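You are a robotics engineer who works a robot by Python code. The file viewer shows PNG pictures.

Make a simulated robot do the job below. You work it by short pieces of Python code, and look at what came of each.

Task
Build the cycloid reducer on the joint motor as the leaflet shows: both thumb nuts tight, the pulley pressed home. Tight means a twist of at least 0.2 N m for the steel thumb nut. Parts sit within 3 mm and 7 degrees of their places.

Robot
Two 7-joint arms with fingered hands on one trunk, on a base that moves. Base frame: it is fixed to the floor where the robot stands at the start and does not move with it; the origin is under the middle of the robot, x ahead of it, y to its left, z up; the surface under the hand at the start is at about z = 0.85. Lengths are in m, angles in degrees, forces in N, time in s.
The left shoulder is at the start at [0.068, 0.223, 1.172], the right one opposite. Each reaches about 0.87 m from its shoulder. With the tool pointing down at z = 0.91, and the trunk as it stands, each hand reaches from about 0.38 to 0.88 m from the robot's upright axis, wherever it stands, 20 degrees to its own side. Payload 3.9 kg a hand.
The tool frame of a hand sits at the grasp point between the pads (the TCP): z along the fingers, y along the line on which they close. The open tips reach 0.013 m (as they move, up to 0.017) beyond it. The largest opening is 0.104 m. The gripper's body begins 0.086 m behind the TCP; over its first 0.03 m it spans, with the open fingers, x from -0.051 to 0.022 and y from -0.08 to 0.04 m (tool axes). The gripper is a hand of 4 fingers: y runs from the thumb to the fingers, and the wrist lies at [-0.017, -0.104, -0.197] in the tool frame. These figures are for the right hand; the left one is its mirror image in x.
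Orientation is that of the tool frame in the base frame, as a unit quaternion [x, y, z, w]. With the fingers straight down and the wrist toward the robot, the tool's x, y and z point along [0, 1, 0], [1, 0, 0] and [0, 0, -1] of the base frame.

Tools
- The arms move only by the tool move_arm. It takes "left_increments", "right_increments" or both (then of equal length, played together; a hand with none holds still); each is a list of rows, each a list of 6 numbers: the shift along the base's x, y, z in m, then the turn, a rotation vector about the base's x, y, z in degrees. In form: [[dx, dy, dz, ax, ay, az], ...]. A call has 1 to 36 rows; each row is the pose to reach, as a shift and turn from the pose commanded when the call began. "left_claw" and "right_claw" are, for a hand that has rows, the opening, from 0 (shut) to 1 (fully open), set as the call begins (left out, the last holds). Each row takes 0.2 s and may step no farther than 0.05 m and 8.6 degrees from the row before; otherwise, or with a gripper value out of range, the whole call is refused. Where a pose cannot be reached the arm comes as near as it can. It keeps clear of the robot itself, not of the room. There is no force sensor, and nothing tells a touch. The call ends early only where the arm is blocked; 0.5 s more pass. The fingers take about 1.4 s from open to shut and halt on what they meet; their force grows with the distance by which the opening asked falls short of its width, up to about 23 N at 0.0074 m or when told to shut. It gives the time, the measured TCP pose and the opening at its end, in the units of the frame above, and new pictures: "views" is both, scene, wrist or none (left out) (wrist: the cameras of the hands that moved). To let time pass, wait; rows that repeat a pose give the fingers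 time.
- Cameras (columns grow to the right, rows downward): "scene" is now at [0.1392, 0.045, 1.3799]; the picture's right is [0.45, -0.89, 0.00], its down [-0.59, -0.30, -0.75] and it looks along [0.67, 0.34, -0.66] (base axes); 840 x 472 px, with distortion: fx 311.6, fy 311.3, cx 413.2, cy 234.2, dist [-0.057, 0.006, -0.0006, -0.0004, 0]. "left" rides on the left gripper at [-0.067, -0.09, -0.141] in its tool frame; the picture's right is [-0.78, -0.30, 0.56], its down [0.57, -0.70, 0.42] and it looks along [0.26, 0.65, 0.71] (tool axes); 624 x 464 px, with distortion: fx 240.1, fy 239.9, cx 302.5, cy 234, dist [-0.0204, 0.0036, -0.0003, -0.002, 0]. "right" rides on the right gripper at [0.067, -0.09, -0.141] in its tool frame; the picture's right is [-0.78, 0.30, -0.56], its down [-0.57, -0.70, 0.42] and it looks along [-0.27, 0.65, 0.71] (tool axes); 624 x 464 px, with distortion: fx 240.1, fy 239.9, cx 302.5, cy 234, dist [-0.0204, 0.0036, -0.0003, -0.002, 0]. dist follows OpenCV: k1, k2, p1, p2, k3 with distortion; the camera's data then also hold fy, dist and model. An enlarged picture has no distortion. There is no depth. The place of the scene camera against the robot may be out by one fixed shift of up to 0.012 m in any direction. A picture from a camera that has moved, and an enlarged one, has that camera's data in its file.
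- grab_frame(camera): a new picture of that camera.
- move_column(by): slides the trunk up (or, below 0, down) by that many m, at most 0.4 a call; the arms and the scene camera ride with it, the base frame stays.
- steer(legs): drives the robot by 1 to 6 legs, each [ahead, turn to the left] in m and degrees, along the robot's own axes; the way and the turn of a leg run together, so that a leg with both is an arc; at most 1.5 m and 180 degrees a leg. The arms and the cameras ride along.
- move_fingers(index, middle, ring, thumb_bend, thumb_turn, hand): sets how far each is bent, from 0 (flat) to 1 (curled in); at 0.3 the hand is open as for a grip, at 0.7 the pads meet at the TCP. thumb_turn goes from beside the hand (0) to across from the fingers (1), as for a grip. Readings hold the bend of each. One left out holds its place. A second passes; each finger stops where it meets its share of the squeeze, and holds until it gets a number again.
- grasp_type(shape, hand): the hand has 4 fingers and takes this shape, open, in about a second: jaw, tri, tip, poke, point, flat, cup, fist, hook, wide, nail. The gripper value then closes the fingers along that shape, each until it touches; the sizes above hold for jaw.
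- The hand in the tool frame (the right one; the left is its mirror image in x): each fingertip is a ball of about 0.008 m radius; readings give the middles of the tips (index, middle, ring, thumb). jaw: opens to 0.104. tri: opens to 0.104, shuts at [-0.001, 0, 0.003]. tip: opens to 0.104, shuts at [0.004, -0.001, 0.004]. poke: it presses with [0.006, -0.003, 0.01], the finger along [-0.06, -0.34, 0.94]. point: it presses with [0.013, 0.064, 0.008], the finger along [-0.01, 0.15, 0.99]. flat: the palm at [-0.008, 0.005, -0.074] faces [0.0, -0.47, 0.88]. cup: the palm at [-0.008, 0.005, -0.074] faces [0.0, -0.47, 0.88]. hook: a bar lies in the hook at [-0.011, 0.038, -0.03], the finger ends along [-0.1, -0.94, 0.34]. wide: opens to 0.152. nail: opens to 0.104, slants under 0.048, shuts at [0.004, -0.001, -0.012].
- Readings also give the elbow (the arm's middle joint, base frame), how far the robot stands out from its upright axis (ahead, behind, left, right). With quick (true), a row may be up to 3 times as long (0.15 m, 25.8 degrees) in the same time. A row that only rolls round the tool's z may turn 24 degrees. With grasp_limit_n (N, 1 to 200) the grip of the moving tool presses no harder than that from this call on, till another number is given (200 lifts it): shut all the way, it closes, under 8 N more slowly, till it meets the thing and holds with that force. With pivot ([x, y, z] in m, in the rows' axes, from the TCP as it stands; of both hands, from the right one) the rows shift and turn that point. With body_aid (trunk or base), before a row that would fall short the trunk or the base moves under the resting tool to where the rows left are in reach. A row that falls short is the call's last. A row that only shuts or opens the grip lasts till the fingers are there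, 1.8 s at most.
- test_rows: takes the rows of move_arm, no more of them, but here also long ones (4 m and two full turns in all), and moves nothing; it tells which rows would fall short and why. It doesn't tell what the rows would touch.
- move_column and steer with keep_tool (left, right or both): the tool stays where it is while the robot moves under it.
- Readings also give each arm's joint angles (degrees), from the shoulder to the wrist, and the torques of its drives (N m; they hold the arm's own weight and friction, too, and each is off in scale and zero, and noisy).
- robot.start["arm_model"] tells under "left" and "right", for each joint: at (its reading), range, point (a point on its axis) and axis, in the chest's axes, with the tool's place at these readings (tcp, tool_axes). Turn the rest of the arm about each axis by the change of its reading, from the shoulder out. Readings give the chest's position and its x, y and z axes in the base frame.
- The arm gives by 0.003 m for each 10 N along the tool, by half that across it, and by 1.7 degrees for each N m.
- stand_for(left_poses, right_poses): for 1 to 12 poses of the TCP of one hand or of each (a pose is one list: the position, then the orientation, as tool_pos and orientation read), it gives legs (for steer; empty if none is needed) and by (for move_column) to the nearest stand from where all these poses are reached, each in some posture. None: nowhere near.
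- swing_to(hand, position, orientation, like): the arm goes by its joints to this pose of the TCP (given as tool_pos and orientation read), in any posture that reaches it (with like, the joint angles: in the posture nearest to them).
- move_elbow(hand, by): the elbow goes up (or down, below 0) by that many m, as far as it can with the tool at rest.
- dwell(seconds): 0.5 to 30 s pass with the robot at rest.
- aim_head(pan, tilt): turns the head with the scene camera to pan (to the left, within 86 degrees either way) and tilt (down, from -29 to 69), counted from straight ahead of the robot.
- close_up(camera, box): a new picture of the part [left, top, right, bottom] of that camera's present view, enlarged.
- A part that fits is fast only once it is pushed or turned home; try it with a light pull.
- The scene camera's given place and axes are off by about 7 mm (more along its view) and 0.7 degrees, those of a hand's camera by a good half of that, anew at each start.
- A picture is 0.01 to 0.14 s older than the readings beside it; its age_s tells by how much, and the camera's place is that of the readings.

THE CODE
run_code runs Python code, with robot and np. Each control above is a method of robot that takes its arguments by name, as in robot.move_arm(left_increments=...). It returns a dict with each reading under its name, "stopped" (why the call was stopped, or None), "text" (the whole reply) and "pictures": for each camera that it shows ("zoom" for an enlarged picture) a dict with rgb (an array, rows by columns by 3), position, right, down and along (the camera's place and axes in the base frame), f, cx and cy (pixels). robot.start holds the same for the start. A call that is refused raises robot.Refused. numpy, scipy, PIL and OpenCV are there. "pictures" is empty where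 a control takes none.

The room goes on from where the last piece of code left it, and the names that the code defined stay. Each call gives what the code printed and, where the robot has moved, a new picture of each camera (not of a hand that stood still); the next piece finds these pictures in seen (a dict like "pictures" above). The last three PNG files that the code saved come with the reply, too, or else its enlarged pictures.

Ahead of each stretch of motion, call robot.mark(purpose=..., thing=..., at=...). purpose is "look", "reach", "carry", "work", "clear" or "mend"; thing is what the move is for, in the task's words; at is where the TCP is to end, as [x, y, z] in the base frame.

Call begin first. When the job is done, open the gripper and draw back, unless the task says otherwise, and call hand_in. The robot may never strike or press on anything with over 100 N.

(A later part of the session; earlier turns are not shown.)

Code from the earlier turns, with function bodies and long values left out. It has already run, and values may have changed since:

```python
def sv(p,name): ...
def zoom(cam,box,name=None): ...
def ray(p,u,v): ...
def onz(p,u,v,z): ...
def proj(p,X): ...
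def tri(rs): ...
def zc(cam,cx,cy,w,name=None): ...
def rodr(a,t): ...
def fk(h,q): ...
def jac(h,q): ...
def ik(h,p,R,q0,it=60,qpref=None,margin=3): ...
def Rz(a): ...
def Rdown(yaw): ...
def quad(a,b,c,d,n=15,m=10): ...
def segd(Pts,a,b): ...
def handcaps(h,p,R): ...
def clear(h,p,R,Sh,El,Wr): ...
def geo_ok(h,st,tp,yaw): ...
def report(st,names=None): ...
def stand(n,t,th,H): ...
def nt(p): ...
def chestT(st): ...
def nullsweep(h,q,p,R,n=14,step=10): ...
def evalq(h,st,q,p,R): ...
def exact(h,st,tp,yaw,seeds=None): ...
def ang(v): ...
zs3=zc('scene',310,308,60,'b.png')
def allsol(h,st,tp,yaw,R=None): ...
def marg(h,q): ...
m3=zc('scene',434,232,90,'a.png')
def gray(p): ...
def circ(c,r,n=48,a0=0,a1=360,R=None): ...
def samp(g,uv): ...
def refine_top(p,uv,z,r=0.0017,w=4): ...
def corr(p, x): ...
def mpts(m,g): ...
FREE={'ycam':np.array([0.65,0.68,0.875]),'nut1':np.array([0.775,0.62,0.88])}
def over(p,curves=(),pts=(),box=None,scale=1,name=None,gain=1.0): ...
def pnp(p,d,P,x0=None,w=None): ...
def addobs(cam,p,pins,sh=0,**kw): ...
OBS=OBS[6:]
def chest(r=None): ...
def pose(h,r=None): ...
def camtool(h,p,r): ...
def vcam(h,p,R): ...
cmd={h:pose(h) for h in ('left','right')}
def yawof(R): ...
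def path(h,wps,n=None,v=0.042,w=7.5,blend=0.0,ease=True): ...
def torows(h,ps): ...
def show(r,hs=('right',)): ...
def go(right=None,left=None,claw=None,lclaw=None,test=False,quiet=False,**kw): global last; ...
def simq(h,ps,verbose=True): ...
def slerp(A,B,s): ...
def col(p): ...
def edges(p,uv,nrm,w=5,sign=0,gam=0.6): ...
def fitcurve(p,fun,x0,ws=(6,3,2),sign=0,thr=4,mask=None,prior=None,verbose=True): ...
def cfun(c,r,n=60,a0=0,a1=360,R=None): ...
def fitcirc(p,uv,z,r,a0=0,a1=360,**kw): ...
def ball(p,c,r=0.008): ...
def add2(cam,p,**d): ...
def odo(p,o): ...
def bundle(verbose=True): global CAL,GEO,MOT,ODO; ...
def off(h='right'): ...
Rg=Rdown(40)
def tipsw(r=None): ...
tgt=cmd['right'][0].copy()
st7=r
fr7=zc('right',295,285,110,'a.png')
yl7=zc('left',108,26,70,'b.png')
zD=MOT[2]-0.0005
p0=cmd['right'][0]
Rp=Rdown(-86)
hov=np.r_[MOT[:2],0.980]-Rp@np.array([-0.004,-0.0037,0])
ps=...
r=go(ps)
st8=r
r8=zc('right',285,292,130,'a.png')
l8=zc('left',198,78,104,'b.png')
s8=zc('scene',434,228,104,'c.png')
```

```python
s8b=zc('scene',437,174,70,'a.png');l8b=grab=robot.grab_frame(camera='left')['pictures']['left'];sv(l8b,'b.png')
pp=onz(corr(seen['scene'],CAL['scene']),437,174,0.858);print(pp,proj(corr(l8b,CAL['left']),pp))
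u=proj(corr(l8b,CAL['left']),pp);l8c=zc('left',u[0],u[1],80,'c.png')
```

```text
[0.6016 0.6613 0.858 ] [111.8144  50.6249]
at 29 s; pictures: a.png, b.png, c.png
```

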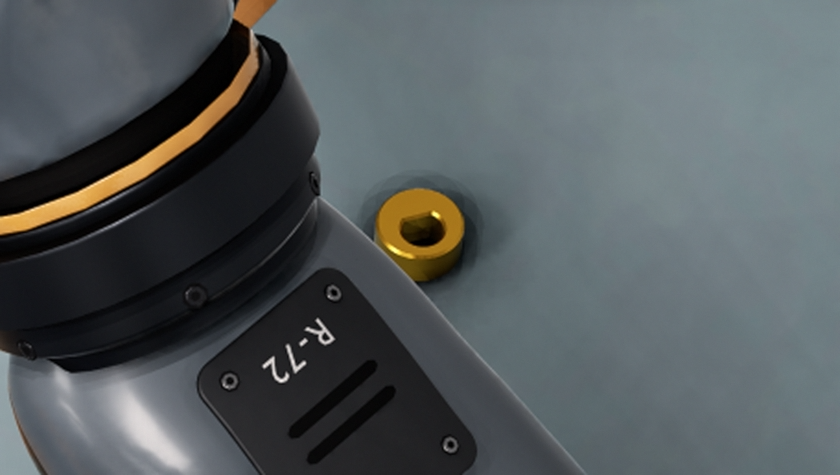

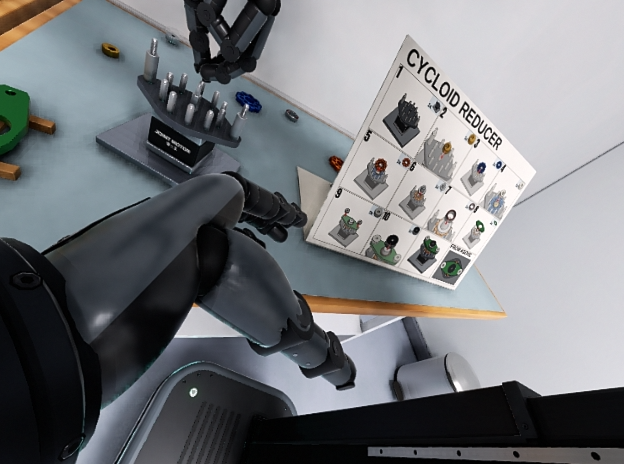

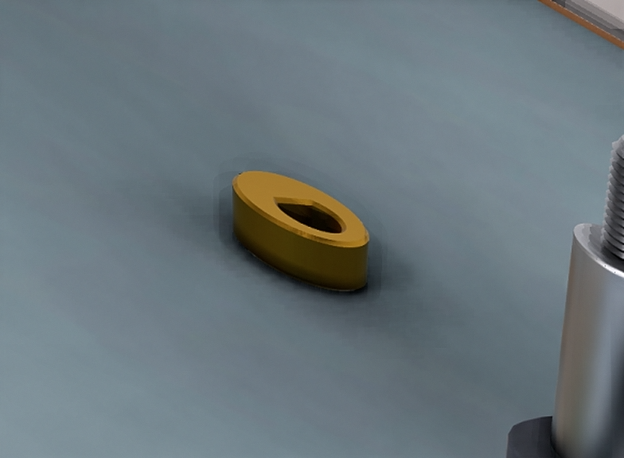

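```python
q=corr(fr7,CAL['right']);t,R=pose('right',st7)
c=onz(q,334,258,0.861)
x=fitcurve(q,lambda x:tuple(np.vstack(a) for a in zip(cfun([x[0],x[1],0.861],0.0102,30,120,190),cfun([x[0],x[1],0.861],0.0102,30,5,50))),c[:2],ws=(6,3,2));c=np.r_[x,0.861]
print('cam in tool',R.T@(c-t)*1000)
a=onz(q,330,230,0.861);b=onz(q,368,275,0.861);print('flat',ang(b-a)+90)
tp=tipsw(st7)
over(q,[circ(c,0.0102),(circ(c-[0,0,0.0093],0.011),1)]+[(ball(q,tp[i],0.0075),2) for i in (0,1,3)],box=[190,70,470,430],scale=2.5,name='a.png',gain=2)
ql=corr(yl7,CAL['left']);over(ql,[circ(c,0.0102),(circ(c-[0,0,0.0093],0.011),1)]+[(ball(ql,tp[i],0.0075),2) for i in (0,1,3)],box=[100,100,420,400],scale=2.5,name='b.png',gain=2)
ql=corr(l8,CAL['left']);tp=tipsw(st8);over(ql,[(ball(ql,tp[i],0.008),i) for i in (0,1,3)]+[(np.array(list(mpts(MOT,GEO).values())),4)],box=[250,60,624,340],scale=2.5,name='c.png',gain=2);
```

```text
fit n=60 med 0.65 px
cam in tool [ 1.2315 -4.6861  1.0124]
flat 21.945252983238234
at 29 s; pictures: a.png, b.png, c.png
```

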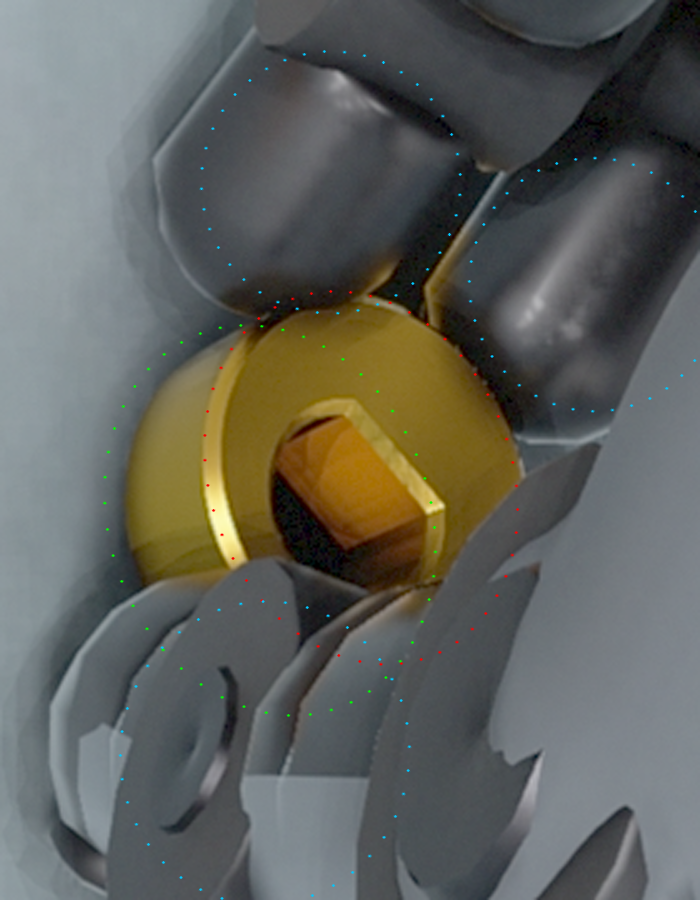

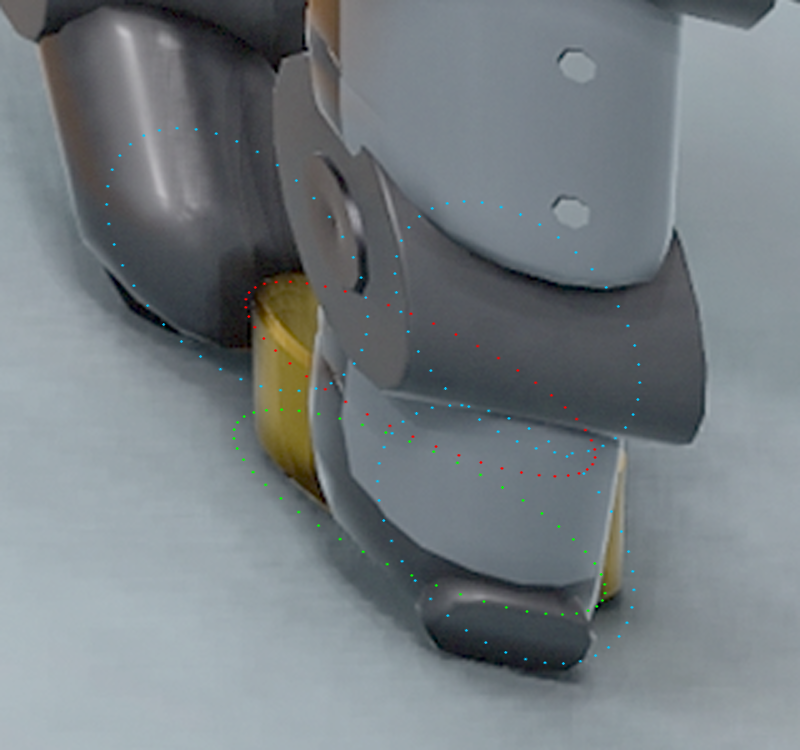

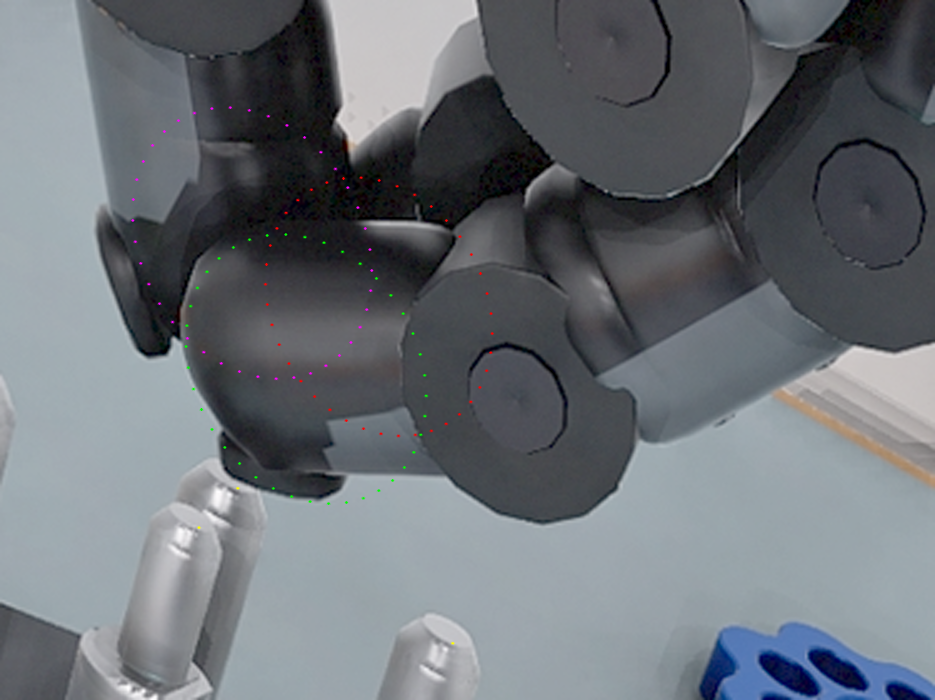

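```python
def assign(cam,p,uvs,refine=False):
    P=mpts(MOT,GEO);q=corr(p,CAL[cam]);ks=[k for k in P if k[0]!='t'];U=proj(q,np.array([P[k] for k in ks]));d={}
    for uv in uvs:
        i=np.linalg.norm(U-uv,axis=1).argmin();uv=np.array(uv,float)
        if refine and ks[i][1].isdigit():
            X=onz(q,*uv,MOT[2]);x=fitcurve(q,lambda x:cfun([x[0],x[1],MOT[2]],0.0021,24),X[:2],ws=(2,1.5),verbose=False,thr=2);uv=proj(q,np.r_[x,MOT[2]])
        d[ks[i]]=uv;print(ks[i],(uv-U[i]).round(1),end='; ')
    print();return d
add2('right',r8,**assign('right',r8,[(294,102),(205,109),(138,178),(123,294),(178,404),(372,427)],True))
add2('left',l8,**assign('left',l8,[(154,201),(124,241),(173,314),(278,386),(389,425),(460,418),(471,375),(428,312),(239,207),(324,267),(594,388)]))
add2('scene',s8,**assign('scene',s8,[(326,193),(319,253),(354,306),(419,332),(487,320),(533,273),(534,344)]))
FREE['ycam2']=np.array([0.6,0.66,0.861])
q=corr(s8b,CAL['scene']);c,r_,u=fitcirc(q,(421,222),0.861,0.0102,ws=(3,2));add2('scene',s8b,ycam2=u);print(c,r_)
ql=corr(l8c,CAL['left']);c,r_,u=fitcirc(ql,(301,207),0.861,0.0102,ws=(3,2));add2('left',l8c,ycam2=u);print(c,r_)
bundle()
q=corr(s8b,CAL['scene']);a=onz(q,402,220,0.861);b=onz(q,436,209,0.861);print('flat',ang(b-a)+90,np.linalg.norm(b-a))
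over(q,[circ(FREE['ycam2'],0.0102)],pts=[(402,220),(436,209)],box=[360,170,480,290],scale=6,name='a.png')
over(r8,pts=list(OBS[-5][2].values()),scale=2,name='b.png',gain=1.5);
```

```text
p6 [-16.8  -2.9]; p7 [-15.4  -3.4]; p8 [-15.7  -5.5]; p9 [-16.9  -5.6]; p0 [-18.6  -4.7]; p2 [-18.   -3.3]; 
p0 [-4.3 -5.7]; p1 [-5.8 -5.4]; p2 [-4.7 -4.9]; p3 [-4.5 -4.8]; p4 [-4.4 -4.2]; p5 [-4.3 -4.3]; p6 [-4.7 -4. ]; p7 [-2.6 -4.7]; p9 [-3.5 -5.2]; pilot [-5.1 -3.6]; sR [-3.9 -5. ]; 
p1 [-0.6 -0.6]; p2 [-0.7 -0.2]; p3 [-0.9 -0.6]; p4 [-0.4 -0.4]; p5 [-0.6  0.2]; p6 [ 0.7 -1. ]; sR [-0.8  0.4]; 
fit n=60 med 0.39 px
[0.6037 0.6631 0.861 ] 0.01046380582322797
fit n=60 med 0.10 px
[0.603  0.6636 0.861 ] 0.010285143087681735
MOT [ 0.439   0.5019  0.9466 78.1414] [0.0005 0.0004 0.0012 0.0789]
GEO [31.9262  9.5099 52.7897 21.5122  7.6377] [0.0624 0.0951 0.1028 0.0859 0.1368]
odo,ext [-1.2718 -0.5234  0.7261  1.7967] [0.8636 1.0611 1.2077 0.7667]
scene [  3.7167   2.7388  19.6017  -5.3748 -10.4706  -9.1074] [1.0437 0.9748 1.3056 1.2894 1.3068 1.3656]
left [-1.1741  1.3794  5.8581 -1.9035 -8.4392  0.7972] [0.7712 0.9218 0.9188 1.2101 1.2425 1.3034]
right [ 0.8569 -4.6238 -7.111   3.5846  1.7901 -8.6364] [0.5727 0.5796 0.844  1.656  1.4176 1.3932]
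{'ycam': array([0.656 , 0.6973, 0.8584]), 'nut1': array([0.7826, 0.6335, 0.863 ]), 'ycam2': array([0.6062, 0.6636, 0.8572])} [0.0008 0.0006 0.0014 0.001  0.0007 0.0014 0.0009 0.0007 0.0014]
[0.32, 0.66, 0.52, 0.04, 0.23, 0.5, 0.57, 1.53, 0.42, 0.17, 0.38, 0.39, 0.47, 0.47, 0.03, 0.62, 0.04, 0.83, 0.5, 0.45, 0.06, 0.04, 0.19, 0.23]
[[ 0.1 -0.2  0.3 -0.2  0.1  0.2]
 [-0.5  0.5 -0.  -0.4 -0.3 -0.2]
 [-0.4 -0.2 -0.   0.3 -1.6  0. ]
 [-0.1 -0.1 -0.1  0.3 -0.4  0.2]
 [-0.   0.4 -0.6  1.5 -0.3 -0.2]
 [-0.2 -1.   0.4  0.8 -0.1 -0.4]
 [-0.2  0.5 -0.1 -1.1  0.   0.3]
 [ 0.2  0.8 -0.4 -0.7  1.2  0.8]
 [ 0.2 -0.6  0.2 -0.7  0.  -0. ]
 [ 0.2 -0.3  0.1  0.3  0.2  0. ]
 [-0.2 -0.4  0.1  0.2 -0.1  0.1]
 [ 0.5  0.2 -0.3  0.3  0.5 -1. ]
 [ 0.3  0.4  0.3 -0.6 -0.  -0.3]
 [ 0.2 -0.1  0.2 -0.2  0.3 -0. ]]
flat 70.40103988382113 0.009143882429307455
at 29 s; pictures: a.png, b.png
```

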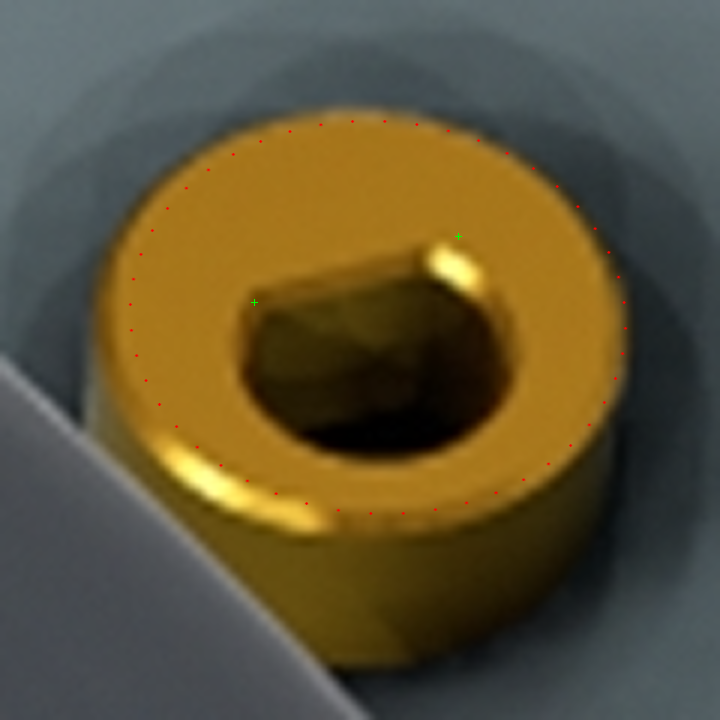

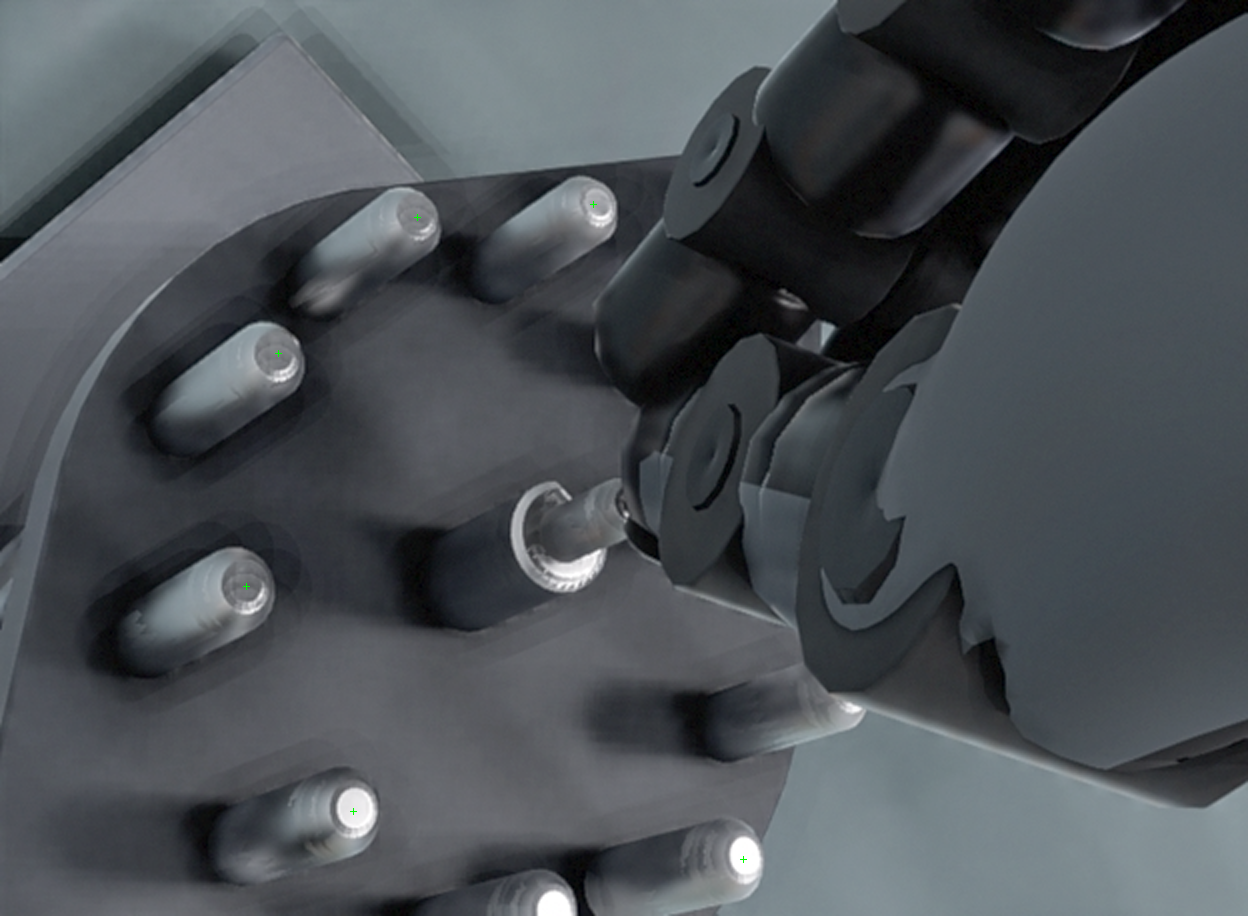

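```python
TZ=0.848;yc=FREE['ycam2'].copy();yc[2]=0.858
Rg=Rdown(5);tg=yc-Rg@np.array([0.0042,-0.0005,0]);p0=cmd['right'][0]
ps=path('right',[(p0+[0.01,0.01,0.035],Rdown(-80)),(np.r_[tg[:2]+[-0.04,-0.04],0.99],Rdown(-15)),(np.r_[tg[:2],0.905],Rg)],blend=2)
robot.mark(purpose='mend',thing='yellow cam',at=[tg[0],tg[1],0.859])
r=go(ps,claw=0.5)
r=robot.grasp_type(shape='tip',hand='right');last=r
tg2=np.r_[tg[:2]-off()[:2],0.875]
r=go(path('right',[(tg2,Rg)],n=6),claw=0.032/0.104);st9=r
r9=zc('right',290,290,130,'a.png');l9=zc('left',112,36,80,'b.png')
```

```text
["right joints allow a turn about the tool's z of: [40.0, -70.0]"]
right t=32.2 [0.6059 0.6606 0.9048] yaw 4.9 err mm [-1.2  1.2 -0.2] deg [-0.   0.2 -0.1] w 0.0519 elbow [0.5467, 0.3839, 1.3293] H 1.4194
  q [56.4, 49.5, -87.4, 57.1, -130.2, 63.3, -66.3] tq [14.63, 8.01, 5.83, -2.06, -0.13, 0.3, 0.08]
  tips [[0.0092, 0.0335, 0.004], [-0.011, 0.0331, 0.0047], [-0.0293, -0.0061, -0.0539], [0.0003, -0.0346, 0.003]] [0.5, 0.5, 0.95, 0.51, 1.0]
["right joints allow a turn about the tool's z of: [30.0, -120.0]"]
right t=34.8 [0.6075 0.6606 0.8742] yaw 4.9 err mm [-0.9  2.3 -0.8] deg [ 0.1  0.2 -0.1] w 0.0349 elbow [0.5321, 0.3879, 1.3068] H 1.4194
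  q [54.1, 44.8, -87.4, 49.8, -130.9, 60.0, -66.8] tq [15.47, 8.68, 4.73, -1.52, -0.11, 0.32, 0.13]
  tips [[0.0086, 0.0219, 0.0034], [-0.0108, -0.0034, -0.0456], [-0.0293, -0.0061, -0.0539], [-0.0003, -0.0292, 0.003]] [0.59, 0.93, 0.95, 0.55, 1.0]
at 35 s; pictures: scene, right, a.png, b.png
```

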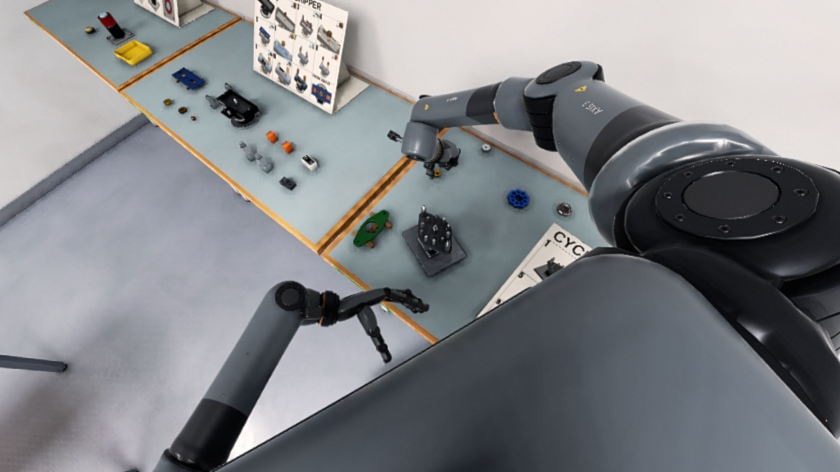

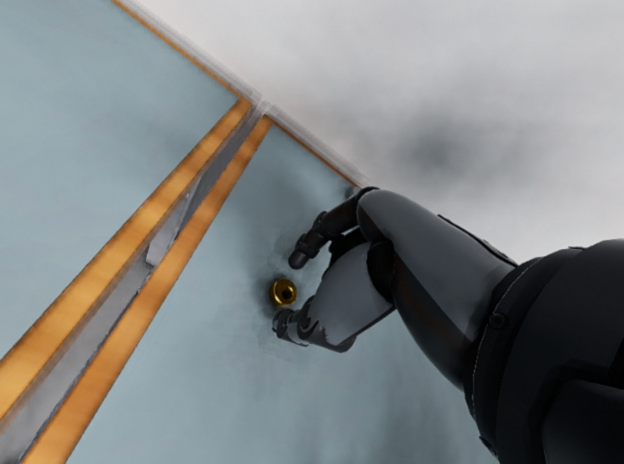

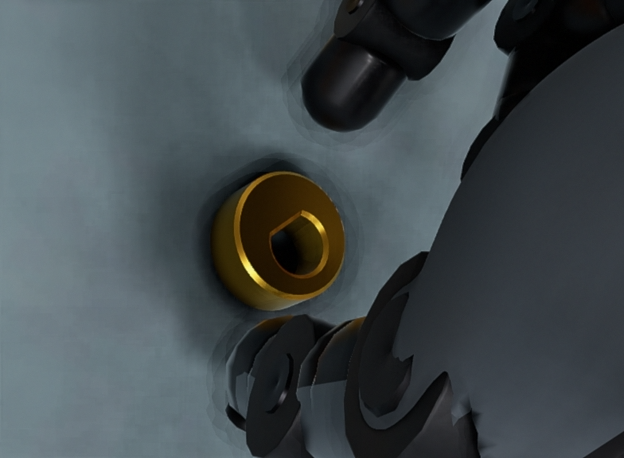

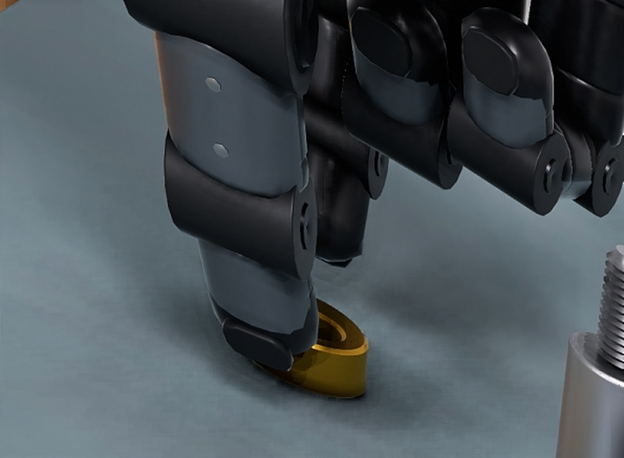

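```python
q=corr(r9,CAL['right']);c,r_,u=fitcirc(q,(292,234),0.858,0.0102,ws=(4,2,2));t,R=pose('right');print(c,r_,'in tool',R.T@(c-t)*1000)
a=onz(q,269,233,0.858);b=onz(q,301.5,210,0.858);print('flat',ang(b-a)+90,np.linalg.norm(b-a))
tp=tipsw()
over(q,[circ(c,r_)]+[(ball(q,tp[i],0.0075),2) for i in (0,3)],box=[190,30,450,450],scale=2.2,name='a.png',gain=2)
ql=corr(l9,CAL['left']);over(ql,[circ(c,0.0102),(circ(c-[0,0,0.0093],0.011),1)]+[(ball(ql,tp[i],0.0075),2) for i in (0,3)],box=[170,170,420,420],scale=3,name='b.png',gain=2);
```

```text
fit n=60 med 0.07 px
[0.6057 0.6631 0.858 ] 0.01023808107753898 in tool [ 2.6151 -1.4873 16.2105]
flat 66.0273338006281 0.00802054465616305
at 35 s; pictures: a.png, b.png
```

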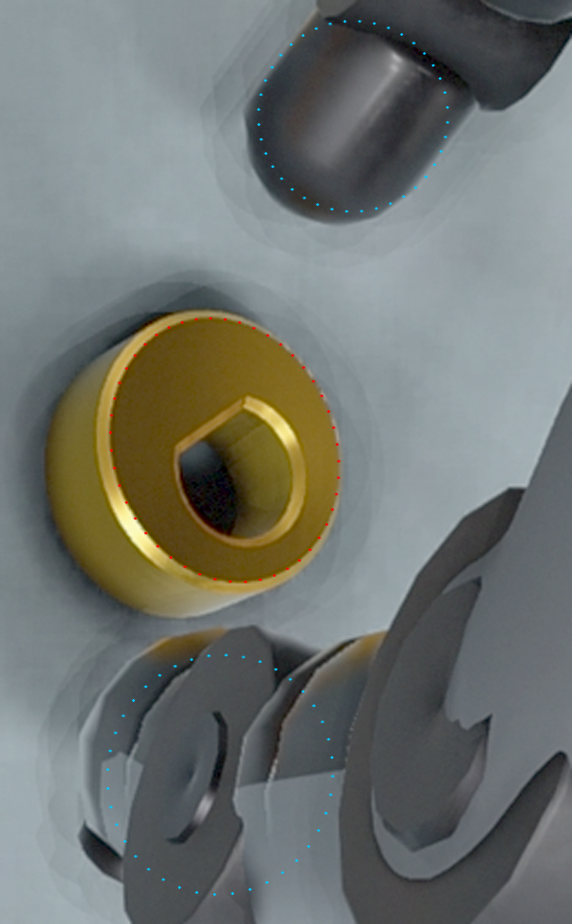

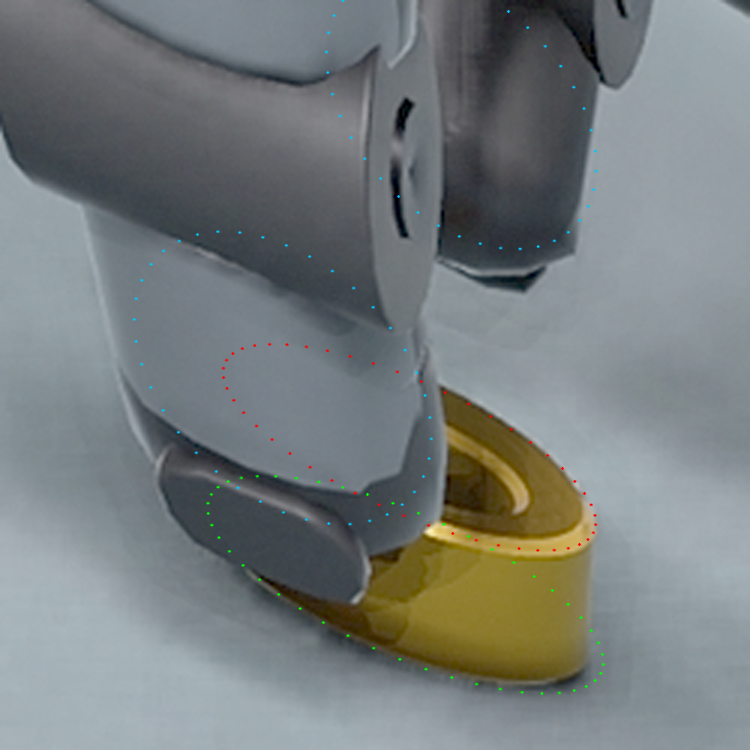

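```python
tg=cmd['right'][0]+R@np.array([-0.0017,0,0]);tg[2]=0.859
r=go(path('right',[(tg,Rg)],n=3))
r=go([cmd['right']],claw=0,grasp_limit_n=5);st10=r
r10=zc('right',295,285,110,'a.png')
r=go([(tg+[0,0,dz],Rg) for dz in (0.004,0.012,0.02)]);st11=r
r11=zc('right',295,285,110,'b.png');l11=zc('left',112,36,80,'c.png')
```

```text
["right joints allow a turn about the tool's z of: [30.0, -120.0]"]
right t=35.7 [0.6077 0.6587 0.8627] yaw 4.8 err mm [-0.8  2.1  3.7] deg [ 0.4 -0.1 -0.2] w 0.0327 elbow [0.5213, 0.3875, 1.2994] H 1.42
  q [53.1, 42.6, -87.3, 46.2, -131.4, 58.3, -67.1] tq [9.97, 5.54, 2.46, -0.78, 0.5, 0.17, -0.07]
  tips [[0.0091, 0.0228, 0.0037], [-0.0108, -0.003, -0.0452], [-0.0293, -0.0061, -0.0539], [-0.0007, -0.0248, 0.0029]] [0.58, 0.93, 0.95, 0.57, 1.0]
["right joints allow a turn about the tool's z of: [30.0, -120.0]"]
right t=36.4 [0.6099 0.6595 0.864 ] yaw 4.8 err mm [1.4 2.9 5. ] deg [ 0.5 -0.3 -0.2] w 0.0239 elbow [0.5276, 0.3923, 1.3015] H 1.4198
  q [53.2, 42.7, -87.4, 46.4, -131.6, 58.3, -66.8] tq [10.09, 4.32, 2.44, 0.1, 1.03, 0.08, -0.2]
  tips [[0.0098, 0.0213, 0.005], [-0.0108, -0.003, -0.0452], [-0.0293, -0.0061, -0.0539], [0.0002, -0.0198, 0.002]] [0.59, 0.93, 0.95, 0.61, 1.0]
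["right joints allow a turn about the tool's z of: [30.0, -120.0]"]
right t=37.8 [0.6076 0.6597 0.8784] yaw 4.8 err mm [-0.9  3.1 -0.6] deg [ 0.2  0.2 -0.2] w 0.0197 elbow [0.5366, 0.3833, 1.3123] H 1.4196
  q [54.4, 45.9, -87.7, 51.4, -130.8, 60.4, -66.4] tq [15.37, 7.79, 5.14, -2.33, 0.04, 0.31, 0.02]
  tips [[0.0078, 0.0167, 0.0037], [-0.0114, -0.0032, -0.0519], [-0.03, -0.006, -0.0604], [0.0003, -0.0174, 0.0028]] [0.64, 0.97, 0.99, 0.63, 1.0]
at 38 s; pictures: scene, right, a.png, b.png, c.png
```

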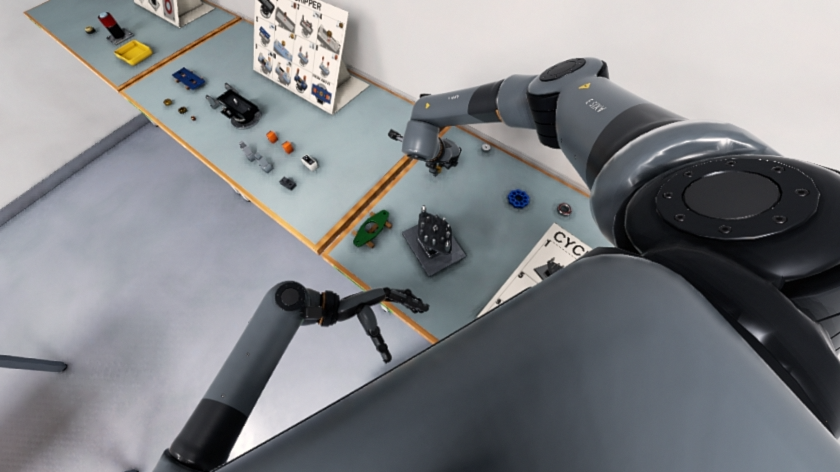

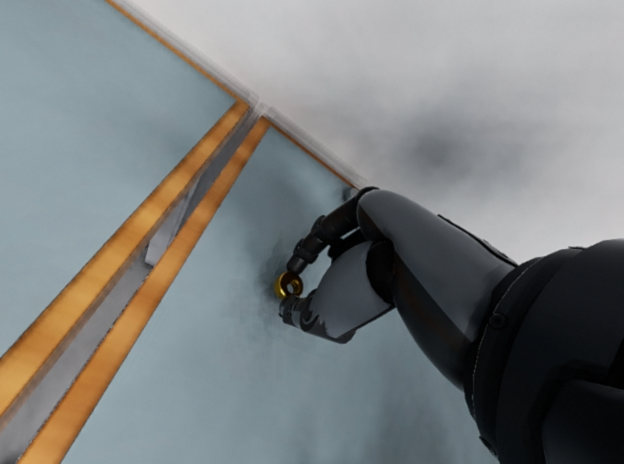

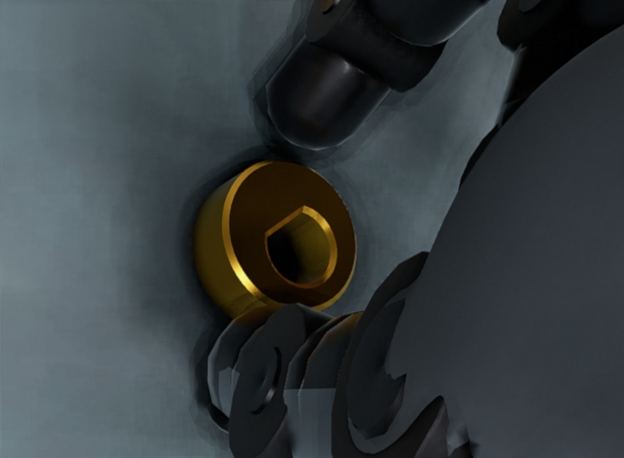

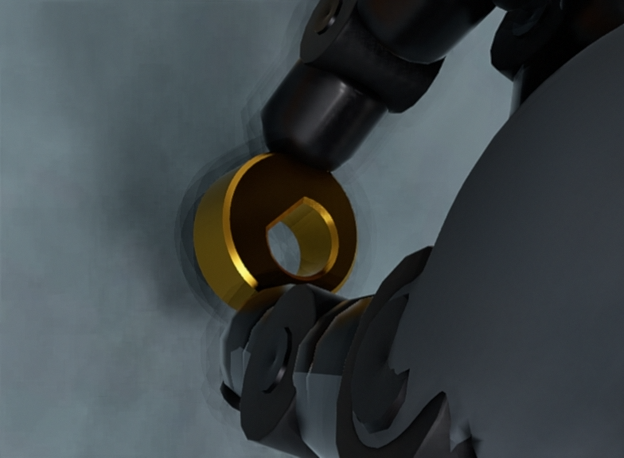

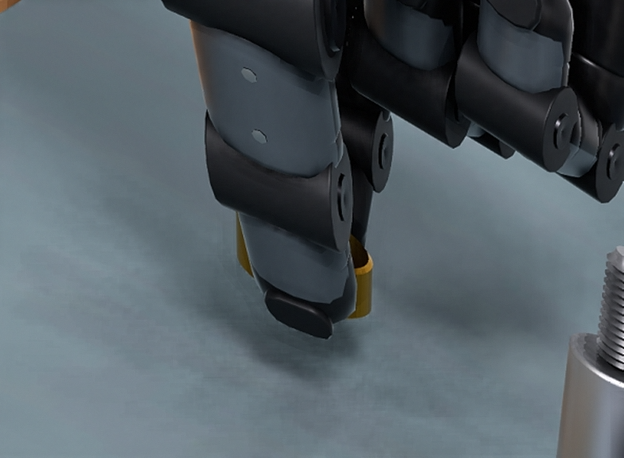

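```python
r=robot.dwell(seconds=2);last=r;show(r);st12=r
r12=zc('right',295,285,110,'a.png');l12=zc('left',112,36,80,'b.png')
for p in (r10,r11,r12):
    q=corr(p,CAL['right']);z=0.858 if p is r10 else 0.8724
    c,r_,u=fitcirc(q,(293,230),z,0.0102,a0=60,a1=150,ws=(5,2,2),prior=np.array([1,1,1e-5]));print(u,c)
```

```text
right t=39.8 [0.6077 0.6594 0.8783] yaw 4.8 err mm [-0.8  2.8 -0.7] deg [ 0.2  0.2 -0.2] w 0.0198 elbow [0.5366, 0.3833, 1.3123] H 1.4196
  q [54.4, 45.9, -87.7, 51.4, -130.8, 60.4, -66.5] tq [15.32, 8.26, 4.77, -2.06, -0.06, 0.31, 0.11]
  tips [[0.0078, 0.0167, 0.0037], [-0.0114, -0.0032, -0.0519], [-0.03, -0.006, -0.0604], [-0.0002, -0.0172, 0.0014]] [0.64, 0.97, 0.99, 0.63, 1.0]
fit n=60 med 0.05 px
[292.9884 232.7637] [0.6084 0.6628 0.858 ]
fit n=60 med 0.16 px
[293.1831 225.8427] [0.6077 0.6631 0.8724]
fit n=60 med 0.14 px
[293.2725 225.7029] [0.6078 0.6629 0.8724]
at 40 s; pictures: scene, a.png, b.png
```

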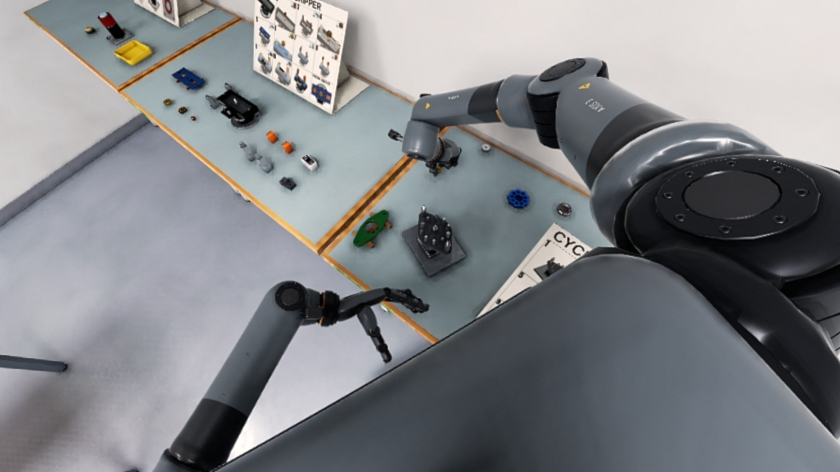

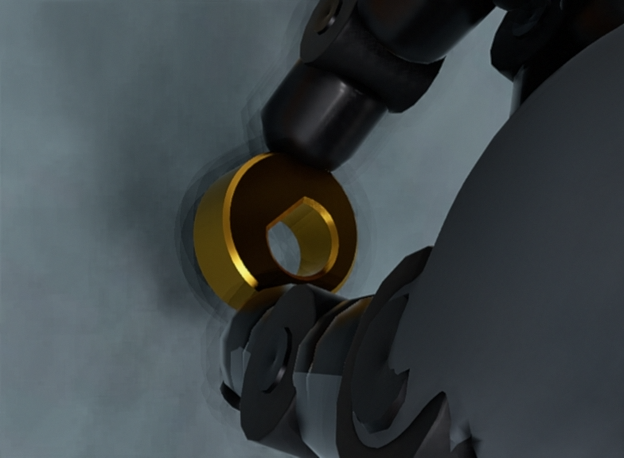

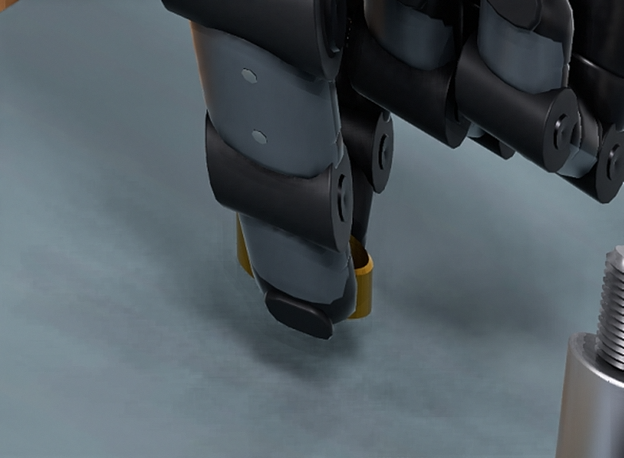

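```python
def dfun(c,yaw,rh,df,n=40,m=14,R=None):
    """D outline: arc radius rh, flat at df along yaw"""
    a=np.degrees(np.arccos(df/rh));X,T=cfun([0,0,0],rh,n,a+4,360-a-4);hl=np.sqrt(rh*rh-df*df)
    F=np.stack([np.full(m,df),np.linspace(-hl*0.9,hl*0.9,m),np.zeros(m)],1);X=np.vstack([X,F]);T=np.vstack([T,np.tile([0,1.,0],(m,1))])
    Q=Rz(yaw) if R is None else R@Rz(yaw)
    return X@Q.T+np.array(c),T@Q.T
q=corr(r9,CAL['right']);c9,_,_=fitcirc(q,(292,234),0.858,0.0102,ws=(2,2))
x=fitcurve(q,lambda x:dfun([x[0],x[1],0.858],x[2]*1000,x[3],x[4]),[c9[0]-0.0008,c9[1]-0.0018,0.066,0.0057,0.004],ws=(3,2,1.5))
print(x*1000,'ecc',np.linalg.norm(c9[:2]-x[:2]),ang(c9[:2]-x[:2]))
over(q,[dfun([x[0],x[1],0.858],x[2]*1000,x[3],x[4])[0]],box=[230,160,360,310],scale=6,name='a.png',gain=1.6)
DH=x[3:5].copy()
```

```text
fit n=60 med 0.06 px
fit n=54 med 0.20 px
[605.0709 661.07    67.0437   5.7588   3.8584] ecc 0.002129459928751757 72.42741833132847
at 40 s; pictures: a.png
```

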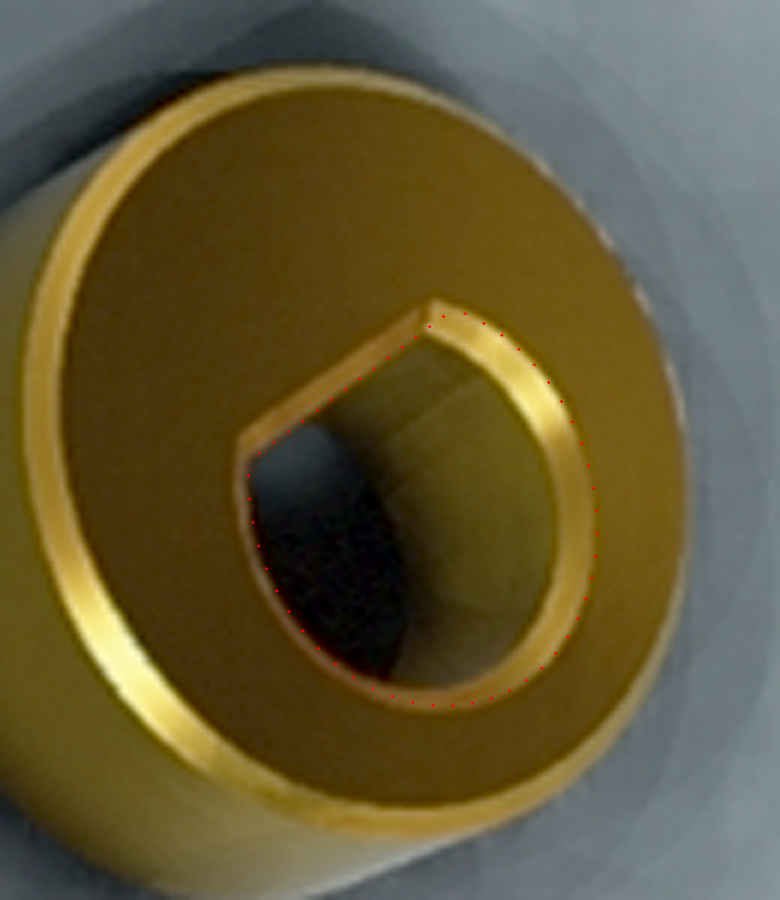

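```python
def u2(a): return np.array([np.cos(np.radians(a)),np.sin(np.radians(a)),0])
q=corr(r12,CAL['right']);t,R=pose('right');c=np.array([0.6078,0.663,0.8724])
a=onz(q,265.5,228,c[2]);b=onz(q,304,196.5,c[2]);fl=ang(b-a)+90;print('flat',fl)
hole_t=R.T@(c-0.002*u2(fl)-t);print('hole top in tool',hole_t*1000)
yw=yawof(R)+(-102.5-fl);Rp=Rdown(yw);print(yw)
hov=np.r_[MOT[:2],MOT[2]+0.0095+0.005+0.010]-Rp@hole_t
p0=cmd['right'][0]
ps=path('right',[(p0+[0,0,0.03],Rdown(0)),(p0+[-0.03,-0.03,0.12],Rdown(-45)),(hov+[0.02,0.02,0.035],Rdown(yw+20)),(hov+[0,0,0.015],Rp),(hov,Rp)],v=0.025,w=7,blend=2)
print(len(ps),hov);simq('right',ps[2::4]);t=go(ps,test=True)
```

```text
flat 69.5893053329576
hole top in tool [ 1.752  -0.4356  5.9064]
-167.30706924125894
31 [0.4382 0.5036 0.977 ]
[0.608 0.656 0.895] 2 True [  56   48  -87   55 -130   64  -64] c 0.155 [0.54 0.38 1.32]
[0.593 0.641 0.956] -24 True [  59   50  -83   59 -121   84  -49] c 0.182 [0.55 0.39 1.34]
[0.572 0.621 1.   ] -51 True [  60   51  -77   58 -112   98  -31] c 0.189 [0.55 0.39 1.35]
[0.539 0.593 1.003] -78 True [  55   50  -71   56 -101  105   -8] c 0.172 [0.55 0.38 1.34]
[0.507 0.566 1.007] -106 True [ 48  54 -63  61 -90 104  18] c 0.153 [0.57 0.35 1.32]
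[0.475 0.538 1.01 ] -133 True [ 38  60 -55  72 -80  95  44] c 0.141 [0.59 0.3  1.31]
[0.445 0.511 0.999] -160 True [ 25  66 -49  85 -73  78  66] c 0.118 [0.6  0.25 1.31]
[0.438 0.504 0.977] -167 True [ 21  66 -48  86 -73  71  70] c 0.100 [0.6  0.23 1.3 ]
every row is in reach
right fingertips at the last pose, as now bent (base frame): [[0.423, 0.493, 0.973], [0.438, 0.516, 1.029], [0.436, 0.535, 1.037], [0.454, 0.509, 0.975]]
at 40 s; pictures: scene
```

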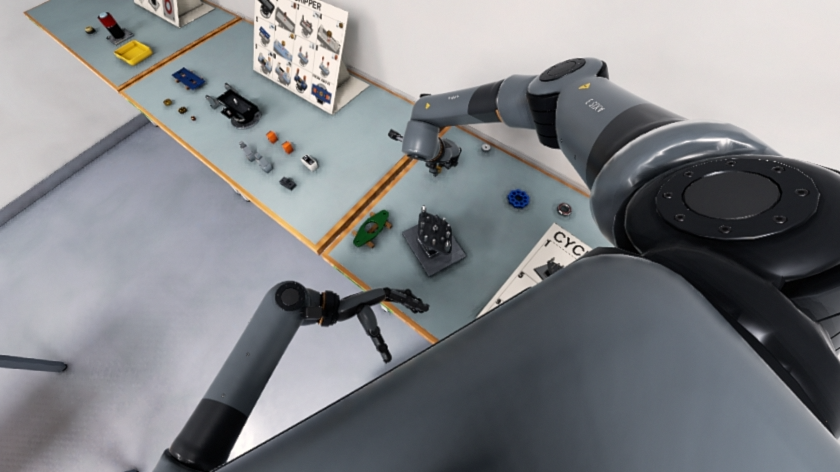

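```python
robot.mark(purpose='carry',thing='yellow cam',at=[hov[0],hov[1],0.958])
r=go(ps);st13=r
r13=zc('right',290,292,150,'a.png');l13=zc('left',198,82,104,'b.png');s13=zc('scene',434,228,104,'c.png')
```

```text
["right joints allow a turn about the tool's z of: [70.0, -330.0]"]
right t=46.2 [0.4361 0.5057 0.9763] yaw -167.2 err mm [-2.1  2.1 -0.7] deg [-0.1 -0.1  0.1] w 0.0197 elbow [0.6017, 0.2384, 1.3054] H 1.4206
  q [21.9, 65.9, -50.0, 85.2, -72.2, 70.8, 70.0] tq [9.19, 10.0, 7.33, 2.09, 1.23, 0.36, 0.02]
  tips [[0.0078, 0.0167, 0.0037], [-0.0106, -0.0023, -0.0529], [-0.03, -0.006, -0.0604], [-0.0002, -0.0172, 0.0014]] [0.63, 0.97, 0.99, 0.62, 1.0]
at 46 s; pictures: scene, right, a.png, b.png, c.png
```

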